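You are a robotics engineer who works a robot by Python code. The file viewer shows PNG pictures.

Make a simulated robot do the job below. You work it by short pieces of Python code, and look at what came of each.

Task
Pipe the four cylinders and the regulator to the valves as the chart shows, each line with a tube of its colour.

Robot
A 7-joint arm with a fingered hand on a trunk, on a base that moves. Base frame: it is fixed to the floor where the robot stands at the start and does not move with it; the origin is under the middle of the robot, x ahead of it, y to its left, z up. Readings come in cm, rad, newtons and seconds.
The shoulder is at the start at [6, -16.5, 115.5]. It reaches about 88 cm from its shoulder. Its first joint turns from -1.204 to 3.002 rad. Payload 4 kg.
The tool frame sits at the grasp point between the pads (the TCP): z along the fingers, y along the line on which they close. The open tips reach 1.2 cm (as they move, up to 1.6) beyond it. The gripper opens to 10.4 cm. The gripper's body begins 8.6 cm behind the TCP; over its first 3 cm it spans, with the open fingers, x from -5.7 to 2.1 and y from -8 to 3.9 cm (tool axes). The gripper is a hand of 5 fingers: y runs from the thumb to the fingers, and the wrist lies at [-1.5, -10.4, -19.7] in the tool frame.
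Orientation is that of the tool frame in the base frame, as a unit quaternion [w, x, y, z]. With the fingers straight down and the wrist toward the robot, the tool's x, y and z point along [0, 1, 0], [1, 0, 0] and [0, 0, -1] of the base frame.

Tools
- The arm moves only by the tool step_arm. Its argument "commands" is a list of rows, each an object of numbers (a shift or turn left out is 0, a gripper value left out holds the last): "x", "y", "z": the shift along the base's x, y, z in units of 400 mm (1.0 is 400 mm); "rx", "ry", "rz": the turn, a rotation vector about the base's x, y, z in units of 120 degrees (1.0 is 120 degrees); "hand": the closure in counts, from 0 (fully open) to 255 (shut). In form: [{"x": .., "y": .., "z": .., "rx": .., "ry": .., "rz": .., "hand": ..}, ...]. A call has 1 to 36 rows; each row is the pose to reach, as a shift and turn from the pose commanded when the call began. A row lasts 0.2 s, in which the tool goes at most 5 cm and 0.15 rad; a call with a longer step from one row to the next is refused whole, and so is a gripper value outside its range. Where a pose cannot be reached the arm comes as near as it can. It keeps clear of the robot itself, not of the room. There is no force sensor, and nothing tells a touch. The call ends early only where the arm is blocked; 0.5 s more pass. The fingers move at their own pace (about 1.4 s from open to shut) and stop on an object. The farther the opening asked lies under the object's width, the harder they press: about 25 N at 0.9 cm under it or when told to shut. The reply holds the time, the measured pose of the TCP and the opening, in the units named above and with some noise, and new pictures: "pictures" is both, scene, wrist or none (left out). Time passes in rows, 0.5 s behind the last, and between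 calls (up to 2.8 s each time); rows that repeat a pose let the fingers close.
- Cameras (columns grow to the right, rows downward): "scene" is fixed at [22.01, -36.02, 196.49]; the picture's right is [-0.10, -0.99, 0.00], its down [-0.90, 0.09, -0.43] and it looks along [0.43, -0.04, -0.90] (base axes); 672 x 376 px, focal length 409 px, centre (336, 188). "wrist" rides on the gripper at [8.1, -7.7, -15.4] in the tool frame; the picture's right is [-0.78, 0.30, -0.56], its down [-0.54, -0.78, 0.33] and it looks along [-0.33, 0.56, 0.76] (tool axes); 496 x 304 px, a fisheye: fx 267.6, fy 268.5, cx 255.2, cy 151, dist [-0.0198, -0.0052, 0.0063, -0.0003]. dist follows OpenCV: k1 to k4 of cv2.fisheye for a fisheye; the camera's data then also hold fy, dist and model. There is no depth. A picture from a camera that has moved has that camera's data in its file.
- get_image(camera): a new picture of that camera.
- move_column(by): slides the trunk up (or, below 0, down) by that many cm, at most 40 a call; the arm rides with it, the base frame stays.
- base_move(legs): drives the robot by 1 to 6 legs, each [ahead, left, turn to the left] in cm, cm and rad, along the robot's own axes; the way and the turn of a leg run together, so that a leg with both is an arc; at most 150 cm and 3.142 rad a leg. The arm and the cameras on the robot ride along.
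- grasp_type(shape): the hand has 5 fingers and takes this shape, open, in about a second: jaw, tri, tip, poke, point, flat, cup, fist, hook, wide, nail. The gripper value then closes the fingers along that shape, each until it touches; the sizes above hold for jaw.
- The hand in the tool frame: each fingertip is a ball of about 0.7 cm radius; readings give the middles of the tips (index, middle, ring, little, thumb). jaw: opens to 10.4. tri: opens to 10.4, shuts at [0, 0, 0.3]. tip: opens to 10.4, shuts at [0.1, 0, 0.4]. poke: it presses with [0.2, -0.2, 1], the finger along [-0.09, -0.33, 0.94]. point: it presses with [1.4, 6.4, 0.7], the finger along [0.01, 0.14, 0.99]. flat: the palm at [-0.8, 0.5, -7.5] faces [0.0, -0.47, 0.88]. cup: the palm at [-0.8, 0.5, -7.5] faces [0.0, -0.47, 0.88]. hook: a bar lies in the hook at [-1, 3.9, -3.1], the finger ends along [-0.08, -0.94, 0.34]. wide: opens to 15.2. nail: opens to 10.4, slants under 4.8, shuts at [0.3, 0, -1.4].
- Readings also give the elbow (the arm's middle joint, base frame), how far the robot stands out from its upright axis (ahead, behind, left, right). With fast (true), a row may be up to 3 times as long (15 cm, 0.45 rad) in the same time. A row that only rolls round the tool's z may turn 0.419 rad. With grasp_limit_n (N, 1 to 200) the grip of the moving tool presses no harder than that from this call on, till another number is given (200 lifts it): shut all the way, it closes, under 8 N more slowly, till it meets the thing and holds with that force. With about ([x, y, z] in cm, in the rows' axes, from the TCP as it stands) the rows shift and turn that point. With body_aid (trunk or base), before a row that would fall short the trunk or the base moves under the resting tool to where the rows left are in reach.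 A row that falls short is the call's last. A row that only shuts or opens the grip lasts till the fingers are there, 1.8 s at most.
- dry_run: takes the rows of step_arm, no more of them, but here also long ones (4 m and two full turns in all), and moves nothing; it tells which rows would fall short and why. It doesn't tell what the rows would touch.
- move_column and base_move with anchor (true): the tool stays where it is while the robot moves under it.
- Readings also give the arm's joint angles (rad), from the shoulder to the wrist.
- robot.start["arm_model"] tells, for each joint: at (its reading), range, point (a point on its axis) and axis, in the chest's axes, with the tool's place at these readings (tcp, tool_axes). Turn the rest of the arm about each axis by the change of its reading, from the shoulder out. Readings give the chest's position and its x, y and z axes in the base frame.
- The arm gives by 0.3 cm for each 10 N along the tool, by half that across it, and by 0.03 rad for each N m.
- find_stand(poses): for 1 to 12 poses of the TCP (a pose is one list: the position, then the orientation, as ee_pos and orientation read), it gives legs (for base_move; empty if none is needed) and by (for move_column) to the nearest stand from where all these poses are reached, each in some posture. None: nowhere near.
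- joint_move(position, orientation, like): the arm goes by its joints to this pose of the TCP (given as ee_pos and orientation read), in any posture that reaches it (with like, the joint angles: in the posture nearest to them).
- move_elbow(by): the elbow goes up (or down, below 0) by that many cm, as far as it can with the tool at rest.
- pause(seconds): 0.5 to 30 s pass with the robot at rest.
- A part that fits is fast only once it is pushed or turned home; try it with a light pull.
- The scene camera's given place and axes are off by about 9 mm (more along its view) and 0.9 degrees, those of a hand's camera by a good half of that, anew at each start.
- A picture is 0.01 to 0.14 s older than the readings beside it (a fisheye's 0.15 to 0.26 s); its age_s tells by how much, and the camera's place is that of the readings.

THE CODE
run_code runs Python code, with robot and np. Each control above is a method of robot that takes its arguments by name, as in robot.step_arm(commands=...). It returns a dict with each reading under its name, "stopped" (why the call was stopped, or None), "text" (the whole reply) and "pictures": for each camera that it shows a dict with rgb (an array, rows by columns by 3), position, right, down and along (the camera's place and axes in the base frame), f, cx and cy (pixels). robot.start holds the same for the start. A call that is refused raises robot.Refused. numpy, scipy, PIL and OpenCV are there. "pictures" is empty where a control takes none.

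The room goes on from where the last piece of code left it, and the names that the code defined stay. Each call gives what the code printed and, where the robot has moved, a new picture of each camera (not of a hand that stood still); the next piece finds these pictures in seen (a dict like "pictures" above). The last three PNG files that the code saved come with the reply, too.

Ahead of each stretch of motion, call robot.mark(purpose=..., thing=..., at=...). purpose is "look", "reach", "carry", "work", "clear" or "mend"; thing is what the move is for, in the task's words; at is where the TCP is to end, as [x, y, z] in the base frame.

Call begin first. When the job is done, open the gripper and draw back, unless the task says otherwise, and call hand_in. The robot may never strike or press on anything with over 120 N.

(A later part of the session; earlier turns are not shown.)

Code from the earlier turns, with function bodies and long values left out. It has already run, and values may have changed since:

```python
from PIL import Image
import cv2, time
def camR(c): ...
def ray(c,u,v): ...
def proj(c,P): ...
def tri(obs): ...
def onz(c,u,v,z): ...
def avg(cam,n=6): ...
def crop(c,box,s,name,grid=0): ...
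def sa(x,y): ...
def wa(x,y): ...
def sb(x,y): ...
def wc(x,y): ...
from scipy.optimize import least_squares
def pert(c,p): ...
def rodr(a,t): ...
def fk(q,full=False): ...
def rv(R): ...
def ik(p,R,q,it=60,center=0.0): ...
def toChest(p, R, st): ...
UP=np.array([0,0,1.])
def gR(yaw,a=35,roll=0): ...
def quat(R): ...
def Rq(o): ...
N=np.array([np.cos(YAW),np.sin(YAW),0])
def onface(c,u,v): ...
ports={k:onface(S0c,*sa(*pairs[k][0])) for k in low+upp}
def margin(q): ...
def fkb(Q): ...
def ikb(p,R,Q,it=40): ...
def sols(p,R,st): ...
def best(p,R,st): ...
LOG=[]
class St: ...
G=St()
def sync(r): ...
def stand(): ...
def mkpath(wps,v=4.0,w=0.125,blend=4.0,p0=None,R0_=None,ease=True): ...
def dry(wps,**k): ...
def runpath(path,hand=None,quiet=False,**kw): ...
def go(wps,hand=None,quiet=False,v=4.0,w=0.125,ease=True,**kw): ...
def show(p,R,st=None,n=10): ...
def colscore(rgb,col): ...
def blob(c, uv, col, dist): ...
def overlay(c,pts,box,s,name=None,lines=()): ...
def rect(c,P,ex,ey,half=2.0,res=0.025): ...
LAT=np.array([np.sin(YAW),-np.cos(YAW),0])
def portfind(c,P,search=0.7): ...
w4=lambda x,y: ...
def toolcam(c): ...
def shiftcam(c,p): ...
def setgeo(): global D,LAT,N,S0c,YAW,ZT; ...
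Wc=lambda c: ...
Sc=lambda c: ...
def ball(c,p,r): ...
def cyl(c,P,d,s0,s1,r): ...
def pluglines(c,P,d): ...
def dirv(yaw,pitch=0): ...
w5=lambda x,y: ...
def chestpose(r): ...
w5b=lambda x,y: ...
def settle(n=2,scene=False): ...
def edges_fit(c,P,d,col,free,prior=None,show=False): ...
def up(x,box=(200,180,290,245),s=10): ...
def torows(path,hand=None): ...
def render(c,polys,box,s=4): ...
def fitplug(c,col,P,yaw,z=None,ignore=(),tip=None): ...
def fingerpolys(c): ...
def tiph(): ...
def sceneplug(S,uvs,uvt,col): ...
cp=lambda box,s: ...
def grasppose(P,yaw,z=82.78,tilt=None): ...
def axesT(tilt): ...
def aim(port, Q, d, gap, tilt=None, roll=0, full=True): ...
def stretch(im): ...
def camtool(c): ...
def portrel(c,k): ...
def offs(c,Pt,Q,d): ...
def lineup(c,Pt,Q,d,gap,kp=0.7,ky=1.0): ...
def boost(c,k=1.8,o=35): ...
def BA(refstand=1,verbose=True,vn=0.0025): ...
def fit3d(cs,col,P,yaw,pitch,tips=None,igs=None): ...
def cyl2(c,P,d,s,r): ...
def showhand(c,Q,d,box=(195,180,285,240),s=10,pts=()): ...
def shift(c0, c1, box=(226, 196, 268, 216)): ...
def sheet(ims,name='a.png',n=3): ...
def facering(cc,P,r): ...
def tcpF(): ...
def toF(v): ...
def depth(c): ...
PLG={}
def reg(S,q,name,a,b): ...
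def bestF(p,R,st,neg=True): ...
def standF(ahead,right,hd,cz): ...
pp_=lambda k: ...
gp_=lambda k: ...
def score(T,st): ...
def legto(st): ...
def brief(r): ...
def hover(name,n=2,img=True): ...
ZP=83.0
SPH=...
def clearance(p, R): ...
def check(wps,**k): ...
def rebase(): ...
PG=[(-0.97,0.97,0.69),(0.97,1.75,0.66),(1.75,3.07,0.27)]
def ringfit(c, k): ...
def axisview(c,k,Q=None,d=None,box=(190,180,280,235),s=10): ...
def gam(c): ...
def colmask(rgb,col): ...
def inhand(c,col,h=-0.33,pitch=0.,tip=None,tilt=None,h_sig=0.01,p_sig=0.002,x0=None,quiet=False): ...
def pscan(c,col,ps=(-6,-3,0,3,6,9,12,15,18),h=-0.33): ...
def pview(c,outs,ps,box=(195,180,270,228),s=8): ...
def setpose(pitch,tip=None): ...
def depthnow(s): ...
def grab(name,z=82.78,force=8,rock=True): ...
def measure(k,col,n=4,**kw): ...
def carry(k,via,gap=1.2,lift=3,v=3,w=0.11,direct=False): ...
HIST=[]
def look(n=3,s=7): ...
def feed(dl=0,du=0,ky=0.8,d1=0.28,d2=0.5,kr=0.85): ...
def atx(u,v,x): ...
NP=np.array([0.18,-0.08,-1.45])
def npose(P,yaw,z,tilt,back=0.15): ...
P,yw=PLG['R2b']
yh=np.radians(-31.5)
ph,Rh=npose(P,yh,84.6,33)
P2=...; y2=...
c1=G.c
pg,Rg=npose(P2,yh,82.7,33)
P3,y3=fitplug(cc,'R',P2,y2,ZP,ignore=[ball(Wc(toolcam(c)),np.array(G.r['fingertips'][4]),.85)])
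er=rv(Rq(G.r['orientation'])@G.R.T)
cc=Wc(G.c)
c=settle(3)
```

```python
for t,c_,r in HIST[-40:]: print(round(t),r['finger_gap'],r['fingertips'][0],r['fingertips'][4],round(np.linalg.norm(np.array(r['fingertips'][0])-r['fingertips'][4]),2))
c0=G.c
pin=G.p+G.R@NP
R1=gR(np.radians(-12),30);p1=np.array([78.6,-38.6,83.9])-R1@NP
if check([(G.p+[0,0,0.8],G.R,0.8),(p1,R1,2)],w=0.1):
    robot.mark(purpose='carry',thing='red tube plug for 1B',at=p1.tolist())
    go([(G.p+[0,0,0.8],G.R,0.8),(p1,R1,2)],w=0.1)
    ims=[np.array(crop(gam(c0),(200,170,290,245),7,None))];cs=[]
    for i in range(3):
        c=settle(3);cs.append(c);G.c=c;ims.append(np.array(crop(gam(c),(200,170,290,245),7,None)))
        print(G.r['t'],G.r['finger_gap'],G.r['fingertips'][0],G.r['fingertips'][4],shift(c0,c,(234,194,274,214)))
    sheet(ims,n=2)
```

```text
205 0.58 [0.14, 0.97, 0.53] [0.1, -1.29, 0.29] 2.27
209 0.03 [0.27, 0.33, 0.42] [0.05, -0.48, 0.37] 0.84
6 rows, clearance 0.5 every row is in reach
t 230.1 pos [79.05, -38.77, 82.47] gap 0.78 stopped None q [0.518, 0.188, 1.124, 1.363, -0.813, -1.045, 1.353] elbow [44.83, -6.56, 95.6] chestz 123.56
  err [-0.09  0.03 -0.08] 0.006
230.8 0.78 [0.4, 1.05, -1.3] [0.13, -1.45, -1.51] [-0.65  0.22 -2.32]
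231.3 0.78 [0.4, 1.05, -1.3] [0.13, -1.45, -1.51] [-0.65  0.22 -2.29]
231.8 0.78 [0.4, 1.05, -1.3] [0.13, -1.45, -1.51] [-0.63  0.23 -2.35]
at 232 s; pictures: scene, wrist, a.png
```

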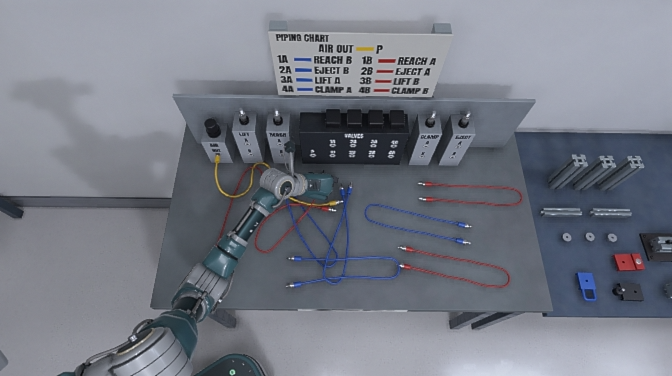

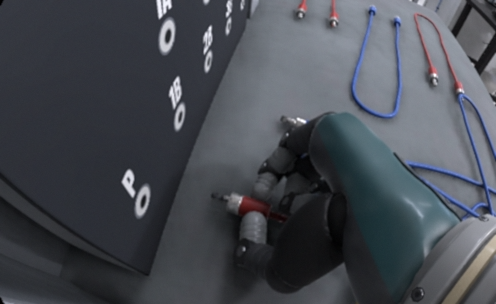

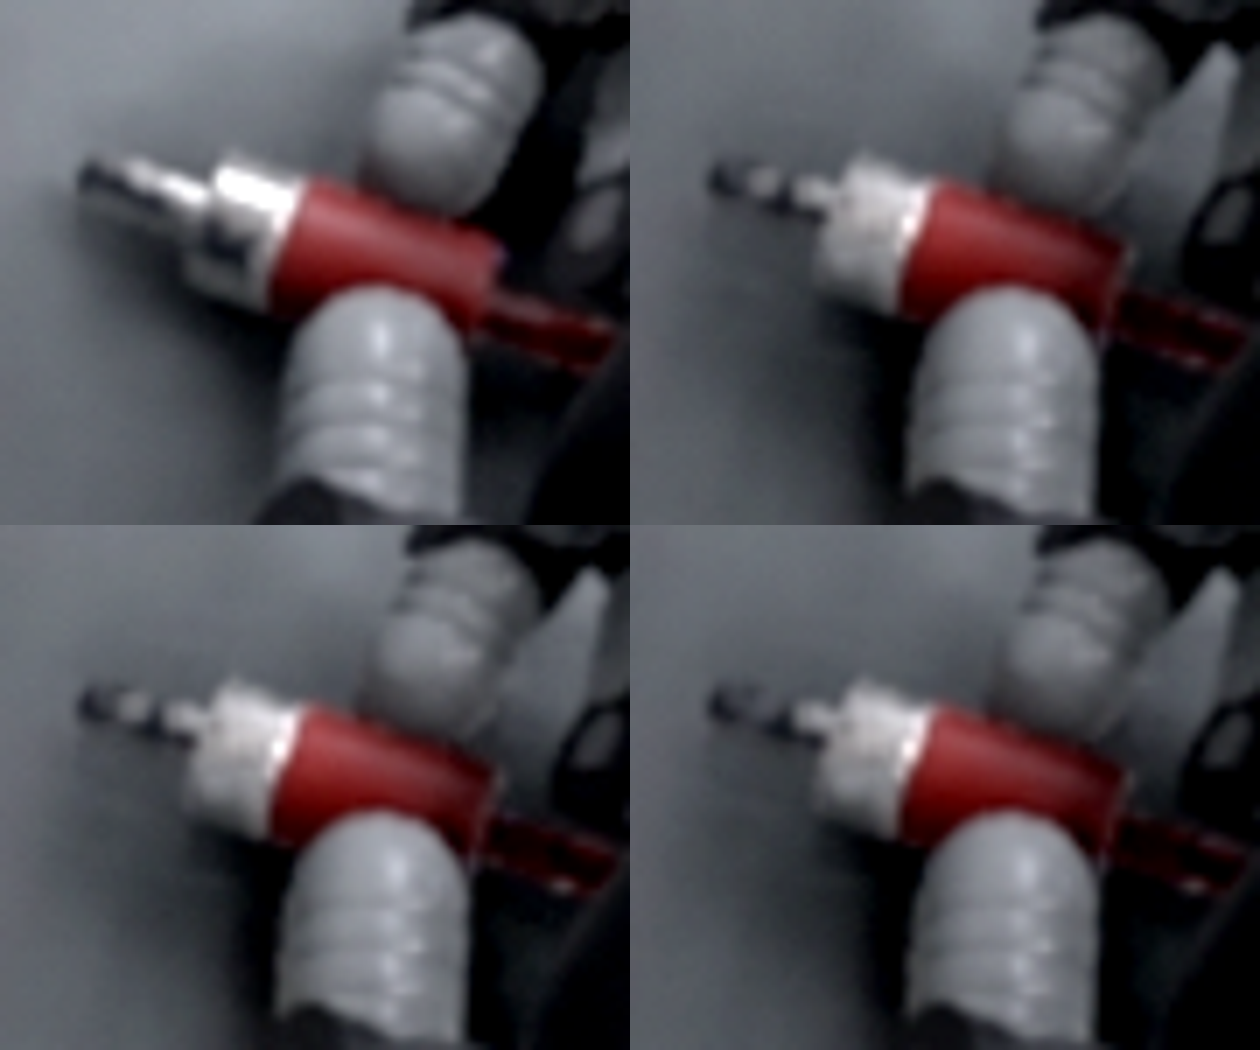

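```python
last=None
for r in LOG:
    ft=np.array(r['fingertips']);d=np.linalg.norm(ft[0]-ft[4])
    if 0.2<r['finger_gap']<1.6:
        s=(r['finger_gap'],round(d,2))
        if s!=last:print(round(r['t']),r.get('shape'),s,ft[0],ft[4],np.round(r['ee_pos'],1))
        last=s
c=avg('wrist',8);c['tp']=G.c['tp'];c['tR']=G.c['tR'];print(shift(c0,c,(234,194,274,214)))
```

```text
18 tip (0.72, np.float64(2.11)) [0.12 0.99 0.35] [ 0.   -1.11  0.25] [52.6  5.4 87.4]
50 tip (1.11, np.float64(2.34)) [0.1  0.95 0.43] [-0.05 -1.38  0.28] [57.  -3.2 92. ]
56 tip (1.01, np.float64(2.17)) [0.06 0.8  0.28] [ 0.09 -1.36  0.13] [ 77.2 -35.8  87.9]
73 tip (0.8, np.float64(2.32)) [0.07 1.15 0.4 ] [ 0.11 -1.17  0.28] [59.9 -6.1 92. ]
78 tip (0.79, np.float64(2.32)) [0.07 1.15 0.4 ] [ 0.11 -1.17  0.28] [82.1 -7.4 87.8]
99 tip (0.96, np.float64(2.24)) [0.11 0.84 0.36] [-0.08 -1.38  0.18] [83.1 -7.3 87.8]
103 tip (0.8, np.float64(2.33)) [0.11 0.84 0.36] [-0.03 -1.49  0.32] [84.4 -7.4 87.7]
105 tip (0.8, np.float64(2.3)) [0.11 0.84 0.36] [-0.09 -1.45  0.31] [84.6 -7.5 87.8]
106 tip (0.93, np.float64(2.27)) [0.11 0.84 0.36] [-0.04 -1.42  0.24] [84.4 -7.5 87.8]
108 tip (0.94, np.float64(2.25)) [0.11 0.84 0.36] [ 0.09 -1.4   0.17] [84.2 -7.3 88.2]
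109 tip (0.92, np.float64(2.23)) [0.11 0.84 0.36] [ 0.06 -1.39  0.29] [84.5 -7.2 88.3]
110 tip (0.85, np.float64(2.26)) [0.11 0.84 0.36] [-0.04 -1.41  0.24] [84.5 -7.2 88.3]
111 tip (0.84, np.float64(2.26)) [0.11 0.84 0.36] [-0.04 -1.41  0.24] [84.7 -7.3 88.3]
112 tip (0.84, np.float64(2.13)) [0.11 0.84 0.36] [ 0.03 -1.29  0.36] [84.8 -7.3 88.4]
118 tip (0.8, np.float64(2.13)) [0.11 0.84 0.36] [ 0.03 -1.29  0.36] [85.2 -7.4 88.2]
121 tip (0.52, np.float64(1.16)) [0.2  0.48 0.33] [ 0.07 -0.65  0.09] [85.4 -7.3 88.5]
128 tip (1.08, np.float64(2.18)) [0.11 0.83 0.38] [-0.01 -1.34  0.23] [85.1 -7.3 87.7]
129 tip (1.09, np.float64(2.39)) [0.09 1.07 0.32] [-0.16 -1.3   0.14] [85.3 -7.4 87.7]
131 tip (1.11, np.float64(2.39)) [0.09 1.07 0.32] [-0.16 -1.3   0.14] [85.5 -7.4 87.7]
134 tip (1.05, np.float64(2.39)) [0.09 1.07 0.32] [-0.16 -1.3   0.14] [85.9 -7.3 87.8]
136 tip (0.99, np.float64(2.35)) [0.09 1.07 0.32] [ 0.09 -1.28  0.24] [85.7 -7.3 87.8]
137 tip (0.97, np.float64(2.35)) [0.09 1.07 0.32] [ 0.18 -1.28  0.37] [85.7 -7.3 87.8]
164 tip (0.48, np.float64(2.36)) [0.11 0.97 0.48] [ 0.16 -1.38  0.33] [ 79.6 -42.1  87.7]
166 tip (0.47, np.float64(2.36)) [0.11 0.97 0.48] [ 0.16 -1.38  0.33] [ 81.3 -42.2  87.8]
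168 tip (0.61, np.float64(2.36)) [0.11 0.97 0.48] [ 0.16 -1.38  0.33] [ 81.5 -42.2  87.8]
169 tip (0.58, np.float64(2.13)) [0.07 0.83 0.48] [ 0.1  -1.3   0.34] [ 81.5 -42.2  87.8]
170 tip (0.52, np.float64(2.22)) [0.07 0.83 0.48] [-0.01 -1.38  0.3 ] [ 81.6 -42.2  87.8]
188 tip (0.72, np.float64(2.4)) [0.09 1.11 0.39] [ 0.07 -1.29  0.29] [ 79.5 -41.7  88. ]
192 tip (0.77, np.float64(2.4)) [0.09 1.11 0.39] [ 0.07 -1.29  0.29] [ 80.9 -42.   87.8]
193 tip (0.75, np.float64(2.4)) [0.09 1.11 0.39] [ 0.07 -1.29  0.29] [ 81.1 -42.   88.2]
194 tip (0.51, np.float64(1.09)) [0.28 0.45 0.27] [ 0.18 -0.63  0.18] [ 81.4 -42.   88.2]
202 tip (0.61, np.float64(2.31)) [0.11 1.02 0.38] [ 0.1  -1.29  0.29] [ 80.1 -40.6  83.3]
204 tip (0.55, np.float64(2.41)) [0.18 1.11 0.48] [ 0.1  -1.29  0.29] [ 79.4 -41.8  87.9]
230 nail (0.78, np.float64(2.52)) [ 0.4   1.05 -1.3 ] [ 0.13 -1.45 -1.51] [ 79.  -38.8  82.5]
[-0.64  0.23 -2.39]
at 232 s; pictures: none, as the robot has not moved
```

```python
print(PG)
def fitN(c,col,ft,tilt,lat=0.,pitch=None,tip=None,x0=(0.2,0,0,0.03),quiet=False):
    tc=Wc(toolcam(c));dT,yT,uT=axesT(tilt);M=(ft[0]+ft[4])/2
    box=np.array([215,180,290,230]);sc=colmask(c['rgb'][box[1]:box[3],box[0]:box[2]],col)
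    bg=np.percentile(sc,40);sc=(sc-bg)/(np.percentile(sc,95)-bg);sc=np.clip((sc-0.08)/0.62,0,1)
    ig=[cv2.convexHull(np.r_[ball(tc,ft[4],.85),ball(tc,ft[4]+[0,-2.1,-1.3],1.0)].astype(np.float32))[:,0],np.array([[293,200],[300,200],[300,245],[275,245],[283,217]],float)]
    wgt=1-np.clip(2*render(tc,ig,box),0,1)
    def pose(x):
        p=x[3] if pitch is None else pitch
        return M+x[0]*dT+lat*yT+x[1]*uT,np.cos(p)*(np.cos(x[2])*dT+np.sin(x[2])*yT)+np.sin(p)*uT
    def res(x):
        Q,d=pose(x);m=render(tc,[cyl(tc,Q,d,*PG[0]),cyl(tc,Q,d,-2.0,-0.9,0.23)],box)
        r=np.r_[((m-sc)*wgt).ravel(),x[2]/0.3,x[3]/0.5]
        if tip is not None:r=np.r_[r,3*(proj(tc,Q+PG[2][1]*d)-tip)]
        return r
    x0=np.array(x0,float);o=least_squares(lambda u:res(x0+u-1),np.ones(4),diff_step=0.015,max_nfev=40);x=x0+o.x-1
    if not quiet:print('fwd,up',x[:2],'yaw,pitch',np.degrees([x[2],x[3] if pitch is None else pitch]).round(1),'cost',round(o.cost,1))
    return pose(x)
ft=np.array(G.r['fingertips']);ims=[]
for cc_,tl,pt in((c0,33,0.),(c0,33,None),(c,33,None)):
    Q,d=fitN(cc_,'R',ft,tl,pitch=pt);print(cc_['tp']+cc_['tR']@Q)
    tc=Wc(toolcam(cc_));cl=lambda p:np.r_[p,p[:1]]
    ims.append(np.array(overlay(gam(cc_),[proj(tc,ft[0]),proj(tc,ft[4])],(200,165,290,245),8,None,pluglines(tc,Q,d)+[cl(cv2.convexHull(ball(tc,ft[i],.7).astype(np.float32))[:,0]) for i in(0,4)])))
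sheet(ims[::2],n=2)
```

```text
[(-0.97, 0.97, 0.69), (0.97, 1.75, 0.66), (1.75, 3.07, 0.27)]
fwd,up [ 0.11 -0.51] yaw,pitch [3.6 0. ] cost 3.7
[ 79.15 -41.67  82.61]
fwd,up [ 0.16 -0.49] yaw,pitch [-0.7 10.7] cost 4.4
[ 79.19 -41.7   82.63]
fwd,up [ 0.21 -0.61] yaw,pitch [-0.5  7.2] cost 4.0
[ 78.81 -38.49  83.21]
at 232 s; pictures: a.png
```

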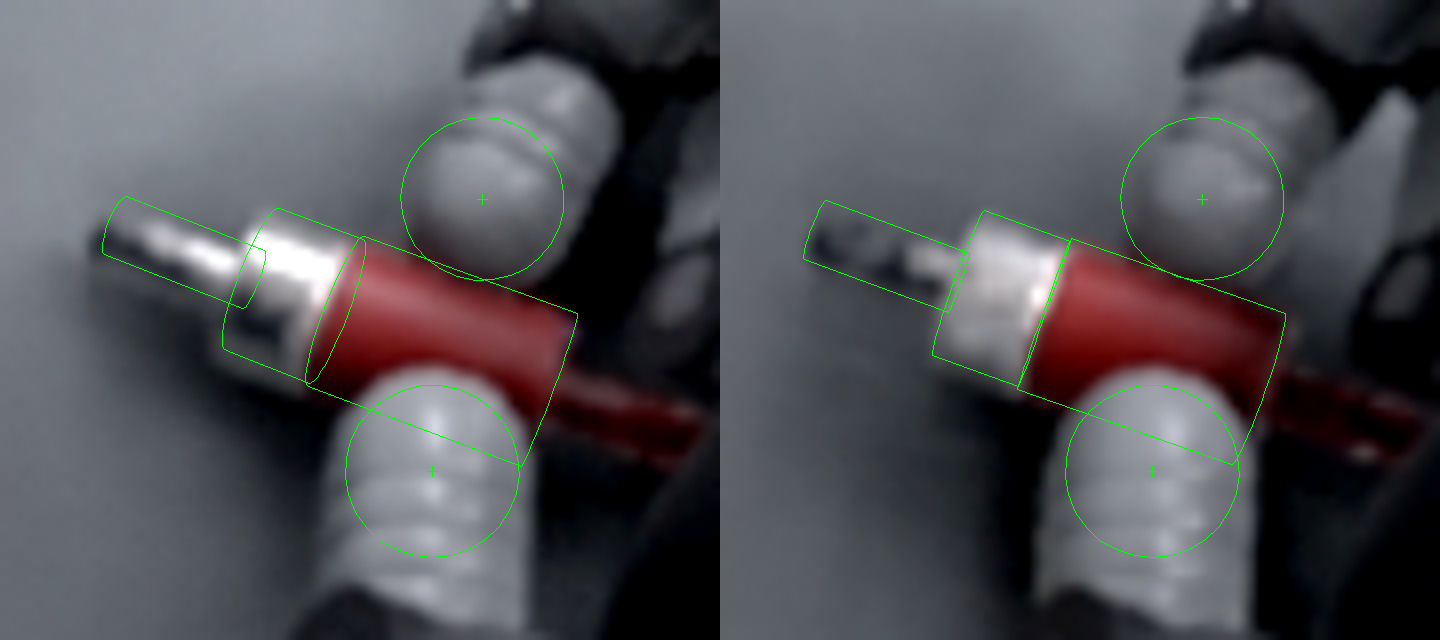

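```python
cA=c;BX=(234,194,274,214)
G.r=robot.step_arm(commands=torows([(G.p,G.R)]*2,[255]*2),grasp_limit_n=12)
ims=[np.array(crop(gam(cA),(200,170,290,245),7,None))]
for i in range(3):
    G.r=robot.pause(seconds=0.5 if i==0 else 1.0);c=avg('wrist',3);c['tp']=np.array(G.r['ee_pos']);c['tR']=Rq(G.r['orientation']);G.c=c;ims.append(np.array(crop(gam(c),(200,170,290,245),7,None)))
    print(G.r['t'],G.r['finger_gap'],G.r['fingertips'][0],G.r['fingertips'][4],shift(cA,c,BX))
sheet(ims,n=2)
```

```text
233.3 0.66 [0.4, 1.05, -1.3] [0.26, -1.31, -1.51] [-0.64 -0.71  1.24]
234.3 0.66 [0.4, 1.05, -1.3] [0.26, -1.31, -1.51] [-0.65 -0.72  1.24]
235.3 0.66 [0.4, 1.05, -1.3] [0.26, -1.31, -1.51] [-0.65 -0.71  1.22]
at 235 s; pictures: scene, wrist, a.png
```

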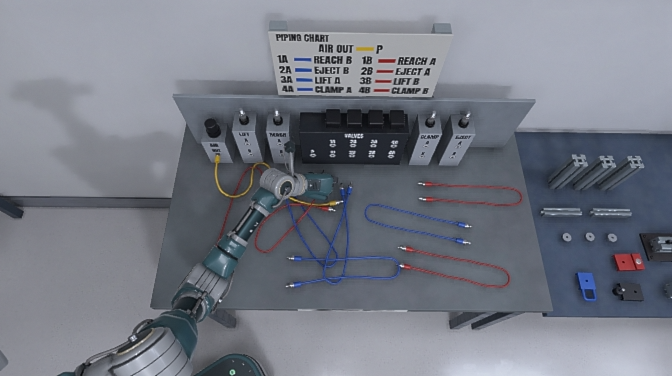

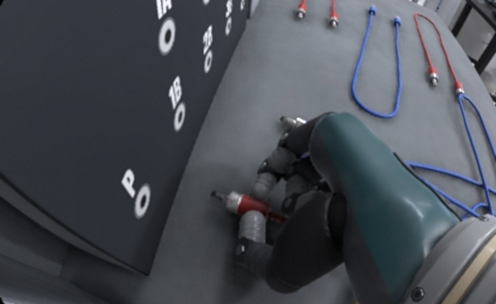

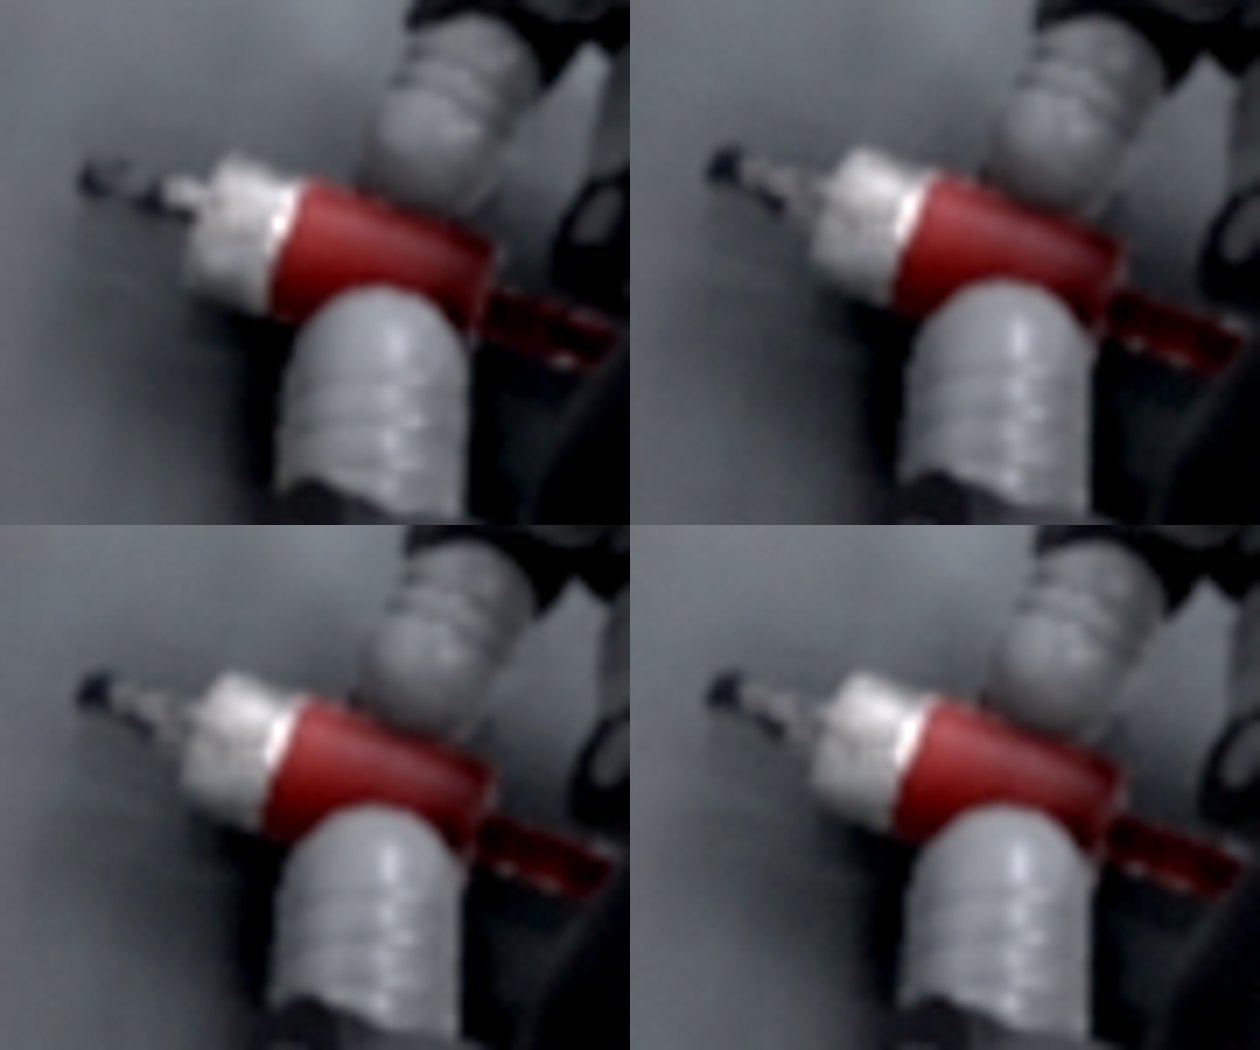

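```python
from scipy.ndimage import map_coordinates
c=avg('wrist',12);c['tp']=G.c['tp'];c['tR']=G.c['tR'];G.c=c
def strip(c,uv,ang,s=10,L=(-26,50),Wd=16):
    # picture turned so that the plug lies level, tip to the left
    a=np.array([np.cos(ang),np.sin(ang)]);b=np.array([-a[1],a[0]])
    u=np.arange(-L[1],-L[0],1/s);v=np.arange(-Wd,Wd,1/s);U,V=np.meshgrid(u,v)
    X=uv[0]+U*a[0]+V*b[0];Y=uv[1]+U*a[1]+V*b[1]
    return cv2.remap(c['rgb'].astype(np.float32),X.astype(np.float32),Y.astype(np.float32),cv2.INTER_CUBIC),u,v
ims=[]
for cc_,uv,an in((c0,(254.5,208.5),17.5),(cA,(254,208.5),16),(c,(253.5,208),18.5)):
    im,u,v=strip(cc_,uv,np.radians(an));f=im[...,0]-0.5*(im[...,1]+im[...,2]);gr=im[...,1]
    sel=(u>-19)&(u<-8);e=[]
    for j in range(90,240,10):
        g=-np.gradient(gr[j])[sel];g=np.clip(g-0.5*g.max(),0,None);e.append((u[sel]*g).sum()/g.sum())
    print(np.round(e,1));ims.append(np.clip(255*(np.clip(im,0,255)/255)**0.6*1.5-75,0,255).astype(np.uint8))
Image.fromarray(np.vstack(ims)).resize((1140,1440),Image.BICUBIC).save('a.png')
```

```text
[-14.9 -15.4 -15.2 -15.2 -15.3 -15.3 -15.2 -15.1 -15.4 -15.4 -15.5 -15.5 -15.7 -15.6 -15.4]
[-14.6 -14.5 -14.3 -14.3 -14.6 -14.6 -14.7 -15.1 -15.2 -15.2 -15.3 -15.4 -15.4 -15.2 -14.9]
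[-14.6 -14.7 -14.9 -14.9 -14.8 -14.7 -15.1 -15.1 -15.2 -15.2 -15.4 -15.3 -15.1 -15.  -15.1]
at 235 s; pictures: a.png
```

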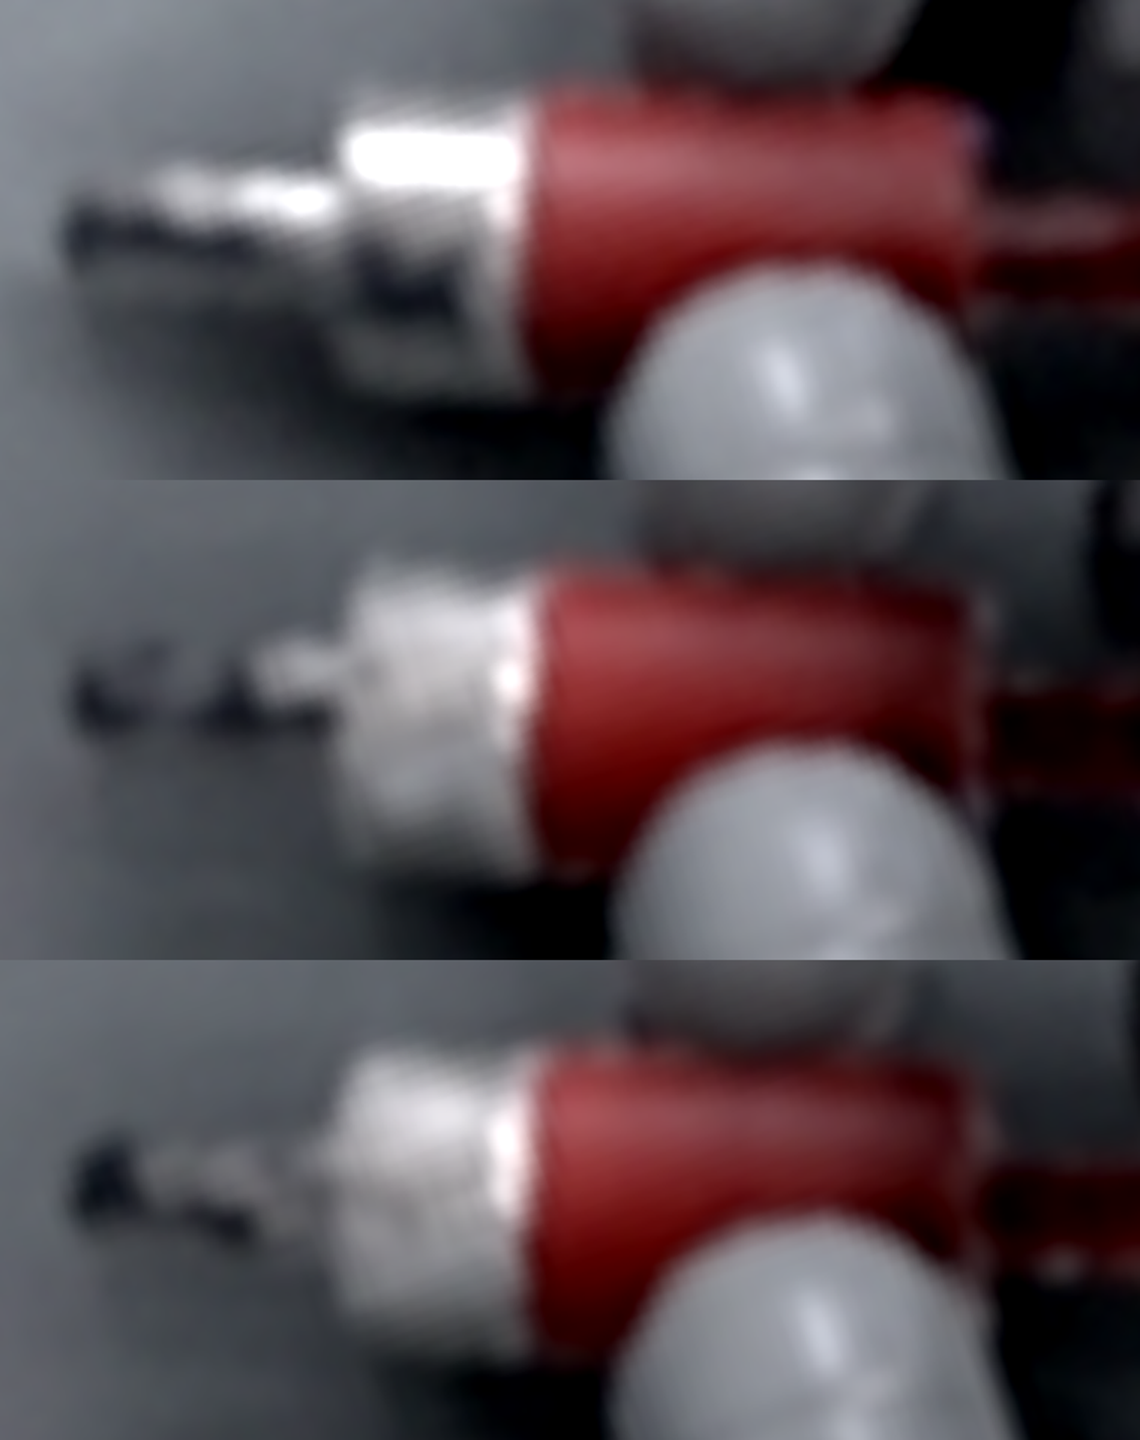

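```python
def rimfit(c,Q,d,col):
    # bow of the sleeve's front rim in the picture, and what the model gives for this pose
    tc=Wc(toolcam(c));F=Q+0.97*d;uv=proj(tc,F);ax=proj(tc,F-0.3*d)-uv;ang=np.arctan2(ax[1],ax[0])
    im,u,v=strip(c,uv,ang,L=(-5,5),Wd=12);los=F-tc['position'];dist=np.linalg.norm(los);los/=dist;rp=0.69*268/dist
    out=[]
    for ch in (im[...,1]/(im.mean(2)+8),im[...,1]):
        e=[];vs=[]
        for j in range(len(v)):
            if abs(v[j])>0.82*rp:continue
            g=np.gradient(ch[j]);g=-g if col=='R' or col=='B' else g
            g=np.clip(g-0.45*g.max(),0,None);e.append((u*g).sum()/g.sum());vs.append(v[j])
        vs=np.array(vs);A=np.c_[np.ones(len(vs)),vs,-np.sqrt(1-(vs/rp)**2)];k=np.linalg.lstsq(A,np.array(e),rcond=None)[0];out.append(k[2])
    return np.round(out,2),round(rp*float(los@d),2)
ft0=np.array([[0.21,2.12,-1.41],0*UP,0*UP,0*UP,[0.17,-2.22,-1.46]])
Qb=c1['tR'].T@(np.r_[P2[:2],83.0]-c1['tp']);db=c1['tR'].T@dirv(y2)
print('flat, open hand',rimfit(c1,Qb,db,'R'))
ft=np.array(G.r['fingertips'])
for nm,cc_ in(('closed',c0),('lifted',cA),('12N',c)):
    Q,d=fitN(cc_,'R',ft,33,pitch=0.,quiet=True);print(nm,rimfit(cc_,Q,d,'R'))
for p in(0,3,6,9,12):
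    Q,d=fitN(c,'R',ft,33,pitch=np.radians(p),tip=np.array([211.0,192.8]));print(rimfit(c,Q,d,'R'))
```

```text
flat, open hand (array([0.63, 1.29]), np.float64(1.69))
closed (array([0.68, 0.89]), np.float64(1.54))
lifted (array([0.78, 0.81]), np.float64(1.46))
12N (array([0.25, 1.08]), np.float64(1.63))
fwd,up [ 0.23 -0.75] yaw,pitch [2.6 0. ] cost 15.6
(array([0.24, 0.93]), np.float64(1.53))
fwd,up [ 0.22 -0.76] yaw,pitch [1.4 3. ] cost 9.7
(array([0.21, 0.91]), np.float64(0.98))
fwd,up [ 0.22 -0.77] yaw,pitch [0.3 6. ] cost 6.6
(array([0.24, 0.93]), np.float64(0.43))
fwd,up [ 0.21 -0.78] yaw,pitch [-0.9  9. ] cost 6.1
(array([0.24, 0.96]), np.float64(-0.13))
fwd,up [ 0.2  -0.79] yaw,pitch [-2.1 12. ] cost 5.7
(array([0.33, 0.97]), np.float64(-0.71))
at 235 s; pictures: none, as the robot has not moved
```

```python
def inhandN(c,col,h,pitch,tilt,tip=None,quiet=False):
    tc=Wc(toolcam(c));dT,yT,uT=axesT(tilt);ft=np.array(G.r['fingertips'])
    box=np.array([215,180,290,230]);sc=colmask(c['rgb'][box[1]:box[3],box[0]:box[2]],col)
    bg=np.percentile(sc,40);sc=(sc-bg)/(np.percentile(sc,95)-bg);sc=np.clip((sc-0.08)/0.62,0,1)
    ig=[cv2.convexHull(np.r_[ball(tc,ft[4],.92),ball(tc,ft[4]+[0,-2.1,-1.3],1.0)].astype(np.float32))[:,0],np.array([[293,200],[300,200],[300,245],[275,245],[283,217]],float)]
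    wgt=1-np.clip(2*render(tc,ig,box),0,1)
    def pose(x): return x[0]*dT+x[1]*yT+h*uT,np.cos(pitch)*(np.cos(x[2])*dT+np.sin(x[2])*yT)+np.sin(pitch)*uT
    def res(x):
        Q,d=pose(x);m=render(tc,[cyl(tc,Q,d,*PG[0]),cyl(tc,Q,d,-2.0,-0.9,0.23)],box)
        r=np.r_[((m-sc)*wgt).ravel(),x[2]/0.3]
        if tip is not None:r=np.r_[r,3*(proj(tc,Q+PG[2][1]*d)-tip)]
        return r
    best=None
    for x0 in([NP@dT+0.25,-0.3,0.],[NP@dT+0.5,-0.1,0.03]):
        x0=np.array(x0);o=least_squares(lambda u:res(x0+u-1),np.ones(3),diff_step=0.015,max_nfev=30)
        if best is None or o.cost<best[0]:best=(o.cost,x0+o.x-1)
    x=best[1]
    if not quiet:print('in hand: fwd of pinch',round(x[0]-NP@dT,2),'right',round(x[1],2),'yaw',np.degrees(x[2]).round(1),'h',round(h,2),'cost',round(best[0],1))
    return pose(x)
G.h=82.95-c0['tp'][2];G.tilt=33;G.k='1B'
G.Q,G.d=inhandN(c,'R',G.h,np.radians(5),33,tip=np.array([211.0,192.8]))
pp,Rp=aim(ports['1B'],G.Q,G.d,0.9,tilt=28,full=True)
print(pp,[round(clearance(pp+s*N,Rp),2) for s in(0,1,2,2.4)])
```

```text
in hand: fwd of pinch 0.26 right -0.38 yaw 1.0 h 1.15 cost 3.4
[ 80.52 -42.21  86.43] [np.float64(2.63), np.float64(1.68), np.float64(0.68), np.float64(0.28)]
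at 235 s; pictures: none, as the robot has not moved
```

```python
SPH[-1]=([0.2,0,-1.2],1.0)
wp=[(pp-1.5*N-0.3*UP,Rp,3),(pp,Rp,1.2)]
if check(wp+[(pp+2.3*N,Rp)]):
    robot.mark(purpose='carry',thing='red tube plug to port 1B',at=pp.tolist())
    go(wp,v=3,w=0.1)
    cP=c;c=settle(6);G.c=c;print(shift(cP,c,BX),G.r['finger_gap'])
    G.Q,G.d=inhandN(c,'R',G.h,np.radians(5),33);G.Pt,uv=portrel(c,'1B');offs(c,G.Pt,G.Q,G.d)
    Image.fromarray(showhand(gam(c),G.Q,G.d,(178,170,278,235),8,[uv])).save('a.png')
    S=avg('scene',12);sc_=Sc(S);Tw=c['tp']+c['tR']@(G.Q+3.07*G.d)
    overlay(gam(S),[proj(sc_,ports['1B']),proj(sc_,Tw)],(310,135,360,175),22,'b.png')
```

```text
6 rows, clearance 0.8 every row is in reach
t 236.7 pos [80.49, -42.15, 86.67] gap 0.7 stopped None q [0.539, 0.314, 1.121, 1.349, -0.656, -1.103, 1.11] elbow [46.79, -10.22, 96.74] chestz 123.56
  err [-0.03  0.06  0.24] 0.004
[1.01 0.9  4.93] 0.7
in hand: fwd of pinch 0.2 right -0.43 yaw 6.7 h 1.15 cost 18.4
port 1B score 24 px off [ 0.57 -1.36]
tip->port: ahead,right,up [ 1.12 -0.22 -0.18]  axis yaw(right),pitch deg [ 5.77 -0.13]
at 238 s; pictures: scene, wrist, a.png, b.png
```

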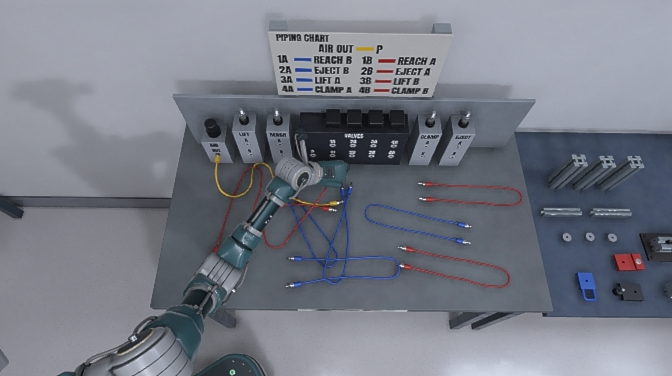

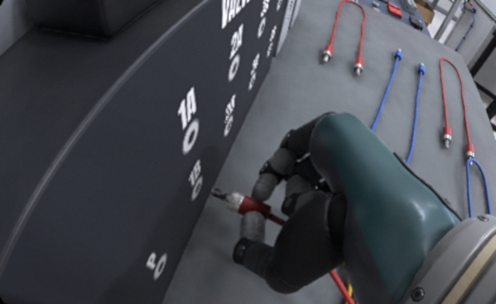

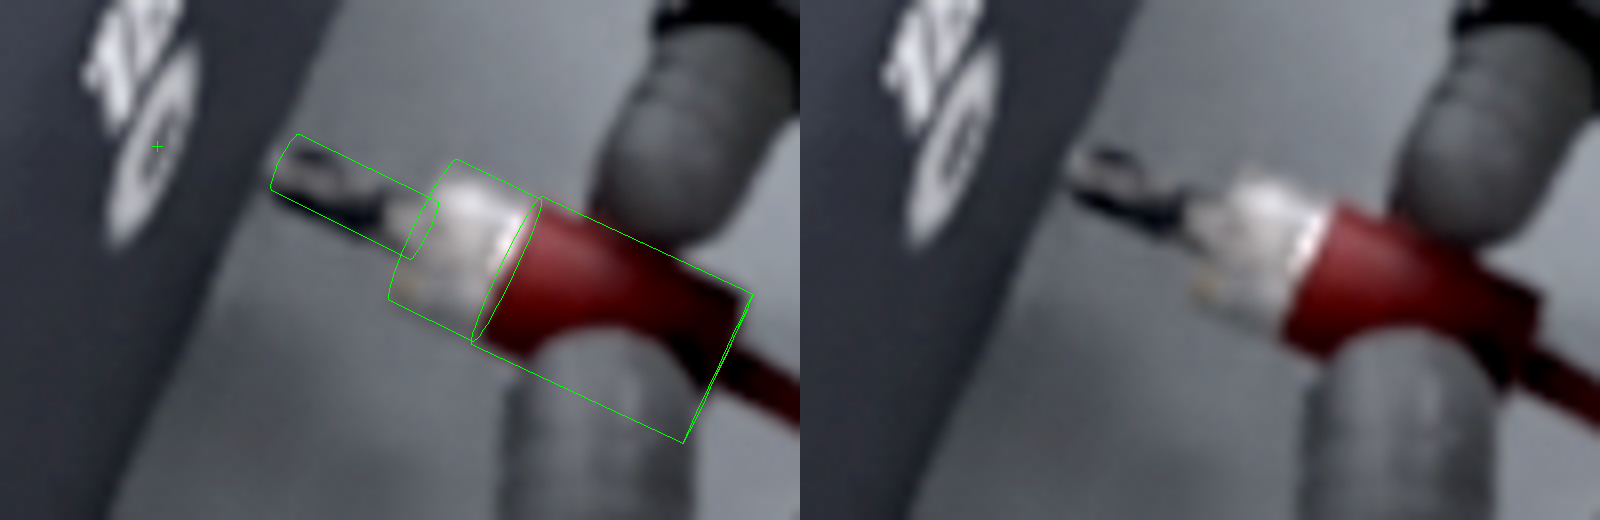

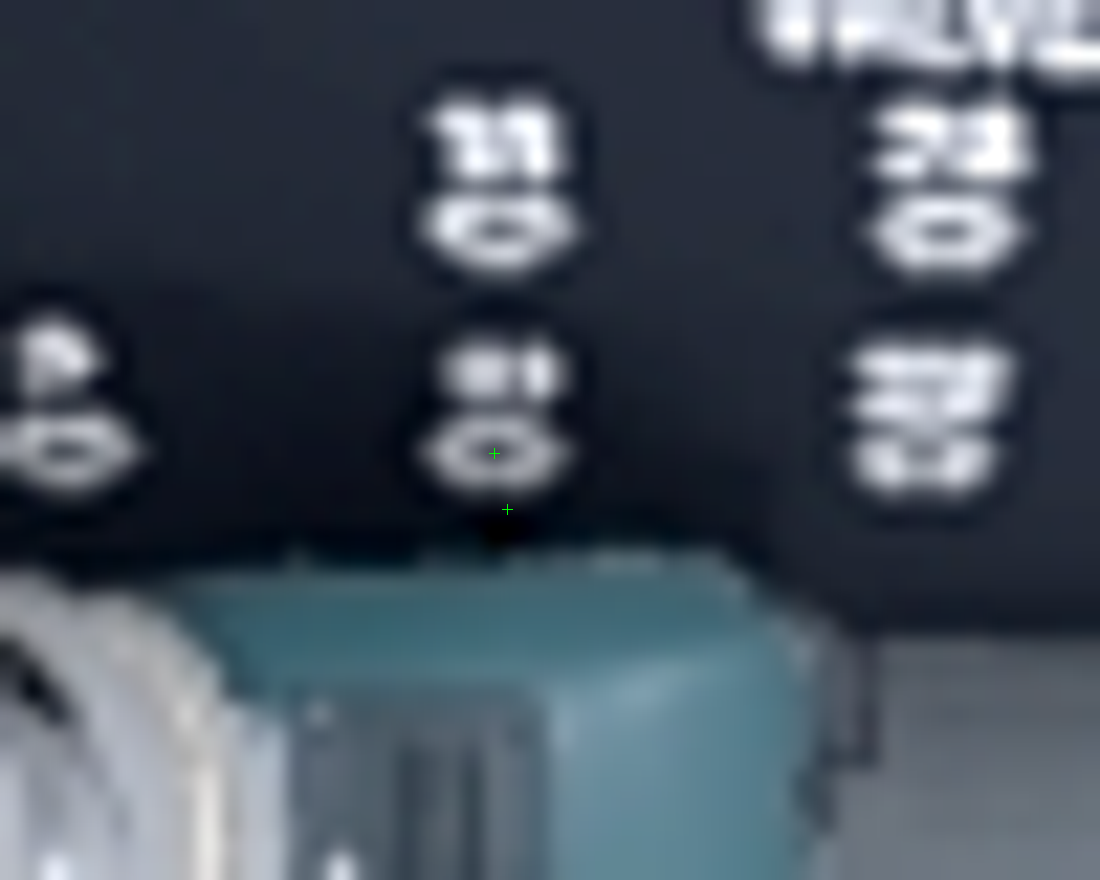

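```python
c=avg('wrist',12);c['tp']=G.c['tp'];c['tR']=G.c['tR'];print(shift(G.c,c,BX));G.c=c
tp_=np.array([178+283/8-.5,170+163/8-.5])
for p in(3,6,9,12,15):
    Q,d=inhandN(c,'R',G.h,np.radians(p),33,tip=tp_);print(p,rimfit(c,Q,d,'R'));offs(c,G.Pt,Q,d)
S=avg('scene',24);g=S['rgb'].astype(float).mean(2);print(np.round(g[153:162,327:339]).astype(int));print(proj(Sc(S),ports['1B']))
```

```text
[-0.01  0.02 -0.05]
in hand: fwd of pinch 0.23 right -0.43 yaw 7.2 h 1.15 cost 20.8
3 (array([0.59, 0.82]), np.float64(1.35))
tip->port: ahead,right,up [ 1.11 -0.24 -0.08]  axis yaw(right),pitch deg [ 6.32 -2.12]
in hand: fwd of pinch 0.21 right -0.44 yaw 6.1 h 1.15 cost 18.3
6 (array([0.59, 0.82]), np.float64(0.78))
tip->port: ahead,right,up [ 1.11 -0.18 -0.24]  axis yaw(right),pitch deg [5.21 0.86]
in hand: fwd of pinch 0.21 right -0.44 yaw 5.0 h 1.15 cost 19.2
9 (array([0.6 , 0.84]), np.float64(0.21))
tip->port: ahead,right,up [ 1.11 -0.12 -0.4 ]  axis yaw(right),pitch deg [4.08 3.84]
in hand: fwd of pinch 0.2 right -0.44 yaw 3.9 h 1.15 cost 21.2
12 (array([0.62, 0.85]), np.float64(-0.38))
tip->port: ahead,right,up [ 1.14 -0.05 -0.56]  axis yaw(right),pitch deg [2.87 6.81]
in hand: fwd of pinch 0.19 right -0.45 yaw 2.7 h 1.15 cost 22.7
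15 (array([0.61, 0.9 ]), np.float64(-0.97))
tip->port: ahead,right,up [ 1.17  0.02 -0.72]  axis yaw(right),pitch deg [1.68 9.77]
[[ 26  24  21  36  67  69  66  64  27  25  29  29]
 [ 25  22  32  80 117 117 120  78  34  25  27  28]
 [ 23  24  64 124  87  58  90 120  70  30  25  26]
 [ 24  22  35  85 107  98 113  93  43  24  26  27]
 [ 24  23  21  30  41  38  45  33  23  24  26  26]
 [ 24  24  24  22  20  17  18  21  23  24  24  23]
 [ 20  20  24  23  23  12  17  22  26  25  30  29]
 [ 25  27  39  38  37  34  49  47  55  57  71  69]
 [ 60  59  59  60  61  62  64  63  64  64  67  66]]
[331.98 155.13]
at 238 s; pictures: none, as the robot has not moved
```

```python
def lookN(n=3,s=7):
    c=settle(n);G.c=c;HIST.append((G.r['t'],c,G.r));G.s=shift(G.c0,c,BX);G.e=np.array([N,LAT,UP])@(np.array(G.r['ee_pos'])-G.p)
    print('gap',G.r['finger_gap'],'err',G.e,'shift',G.s,'tcpF',tcpF(),'depth',depthnow(G.s))
    return np.array(crop(gam(c),(190,172,285,232),s,None))
G.Q,G.d=inhandN(c,'R',G.h,np.radians(7.5),33,tip=tp_);G.c0=c
p1,R1=lineup(c,G.Pt,G.Q,G.d,0.4,kp=0.4,ky=0.9)
robot.mark(purpose='work',thing='red tube plug into port 1B',at=(p1+1.8*N).tolist())
go([(p1,R1,0.6),(p1+0.3*N,R1,0.3)],w=0.04,quiet=True)
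ims=[lookN()];G.Pt,uv=portrel(G.c,'1B');offs(G.c,G.Pt,*inhandN(G.c,'R',G.h,np.radians(7.5),33))
sheet(ims)
```

```text
in hand: fwd of pinch 0.21 right -0.44 yaw 5.6 h 1.15 cost 18.4
tip->port: ahead,right,up [ 1.11 -0.15 -0.32]  axis yaw(right),pitch deg [4.66 2.35]
gap 0.7 err [-0.09  0.    0.13] shift [-0.31 -0.03 -0.81] tcpF [-2.76  0.43 -1.32] depth -0.02
port 1B score 13 px off [-1.2  -1.01]
in hand: fwd of pinch 0.23 right -0.44 yaw 6.6 h 1.15 cost 14.5
tip->port: ahead,right,up [ 0.08 -0.09  0.11]  axis yaw(right),pitch deg [1.53 1.67]
at 240 s; pictures: scene, wrist, a.png
```

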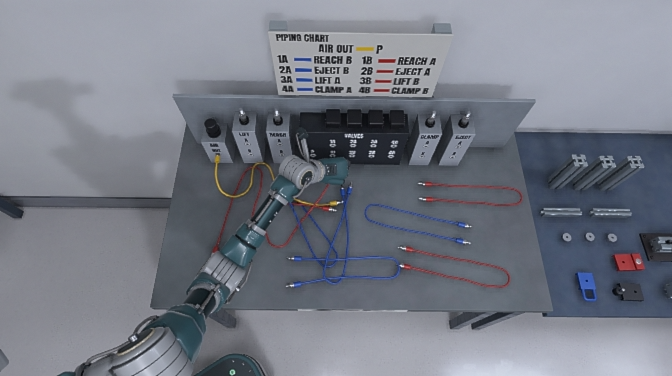

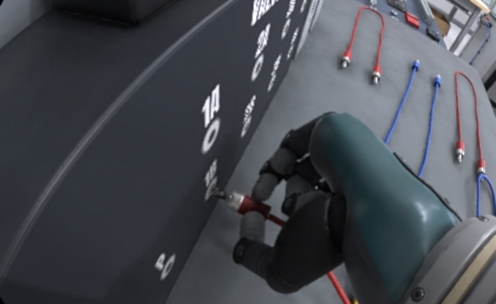

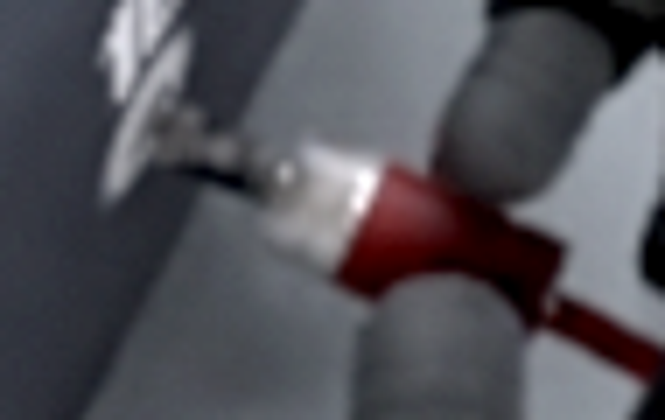

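```python
ims=[];G.c0=G.c
for st in(0.5,0.45,0.4):
    go([(G.p+st*N,G.R)],v=0.25,quiet=True,ease=False);ims.append(lookN())
    if abs(G.s[0])>2.2 or abs(G.s[1])>2 or abs(G.s[2])>7 or G.e[0]<-0.5:break
sheet(ims,n=2)
```

```text
gap 0.72 err [-0.16  0.01 -0.02] shift [ 5.02  1.17 -0.27] tcpF [-2.33  0.43 -1.47] depth 0.04
at 243 s; pictures: scene, wrist, a.png
```

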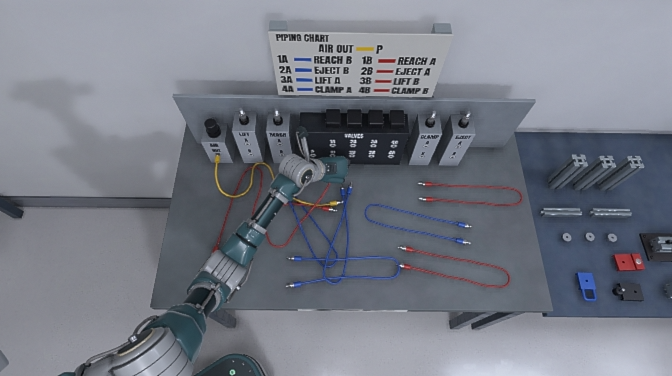

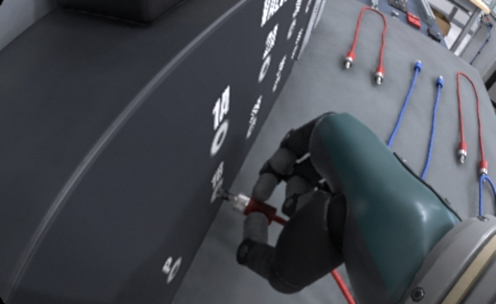

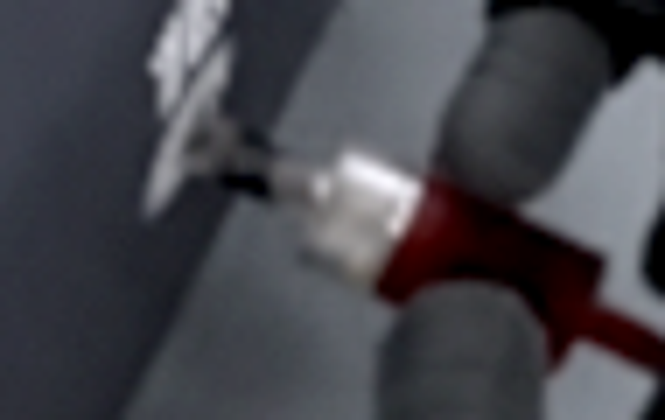

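```python
S2=avg('scene',30);g2=S2['rgb'].astype(float).mean(2);print(np.round(g2[152:162,327:339]).astype(int));print(np.round(g2-g)[152:162,327:339].astype(int))
c=avg('wrist',12);c['tp']=G.c['tp'];c['tR']=G.c['tR'];G.c=c;print(G.r['fingertips'])
a=np.array(crop(gam(S2),(320,146,344,166),30,None));b=np.array(crop(gam(S),(320,146,344,166),30,None))
Image.fromarray(np.hstack([b,a])).save('b.png')
g_=dict(c);g_['rgb']=np.clip((c['rgb'].astype(float)-20)*2.2,0,255).astype(np.uint8)
overlay(g_,[proj(Wc(c),ports['1B'])],(200,168,260,218),20,'a.png')
```

```text
[[ 24  22  22  57 107 110  70 118  50  19  23  24]
 [ 24  22  18  29  54  58  54  49  20  19  22  23]
 [ 23  21  27  65  95  97  98  59  25  18  19  20]
 [ 21  21  52 100  70  40  68  87  49  24  25  25]
 [ 25  22  33  72  80  39  58  82  50  53  64  63]
 [ 58  55  52  57  59  56  58  62  60  63  66  66]
 [ 59  59  58  59  59  61  63  63  64  65  66  67]
 [ 61  61  61  62  63  65  66  67  68  69  69  70]
 [ 63  64  64  65  67  69  70  71  72  73  74  75]
 [ 67  67  68  69  71  73  75  76  77  79  82  83]]
[[ -4  -4  -5 -14 -25 -23 -17 -35 -16  -7  -7  -7]
 [ -2  -2  -3  -7 -13 -11 -12 -16  -7  -6  -7  -6]
 [ -2  -1  -5 -15 -22 -21 -22 -19  -9  -7  -8  -8]
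 [ -2  -3 -12 -24 -17 -18 -23 -33 -21  -6   0  -1]
 [  1   0  -2 -13 -27 -59 -55 -11   7  28  38  36]
 [ 34  32  31  27  18  18  14  29  37  39  40  40]
 [ 35  35  34  37  40  44  45  42  42  41  42  43]
 [ 40  40  37  40  40  53  49  45  42  43  40  41]
 [ 38  37  25  27  31  35  21  24  17  17   4   5]
 [  7   8   9   9  10  11  11  13  14  15  15  17]]
[[0.37, 0.95, -1.42], [-0.91, -0.22, -5.82], [-2.52, -0.48, -6.48], [-3.66, -0.54, -7.01], [-0.05, -1.37, -1.54]]
at 243 s; pictures: b.png, a.png
```

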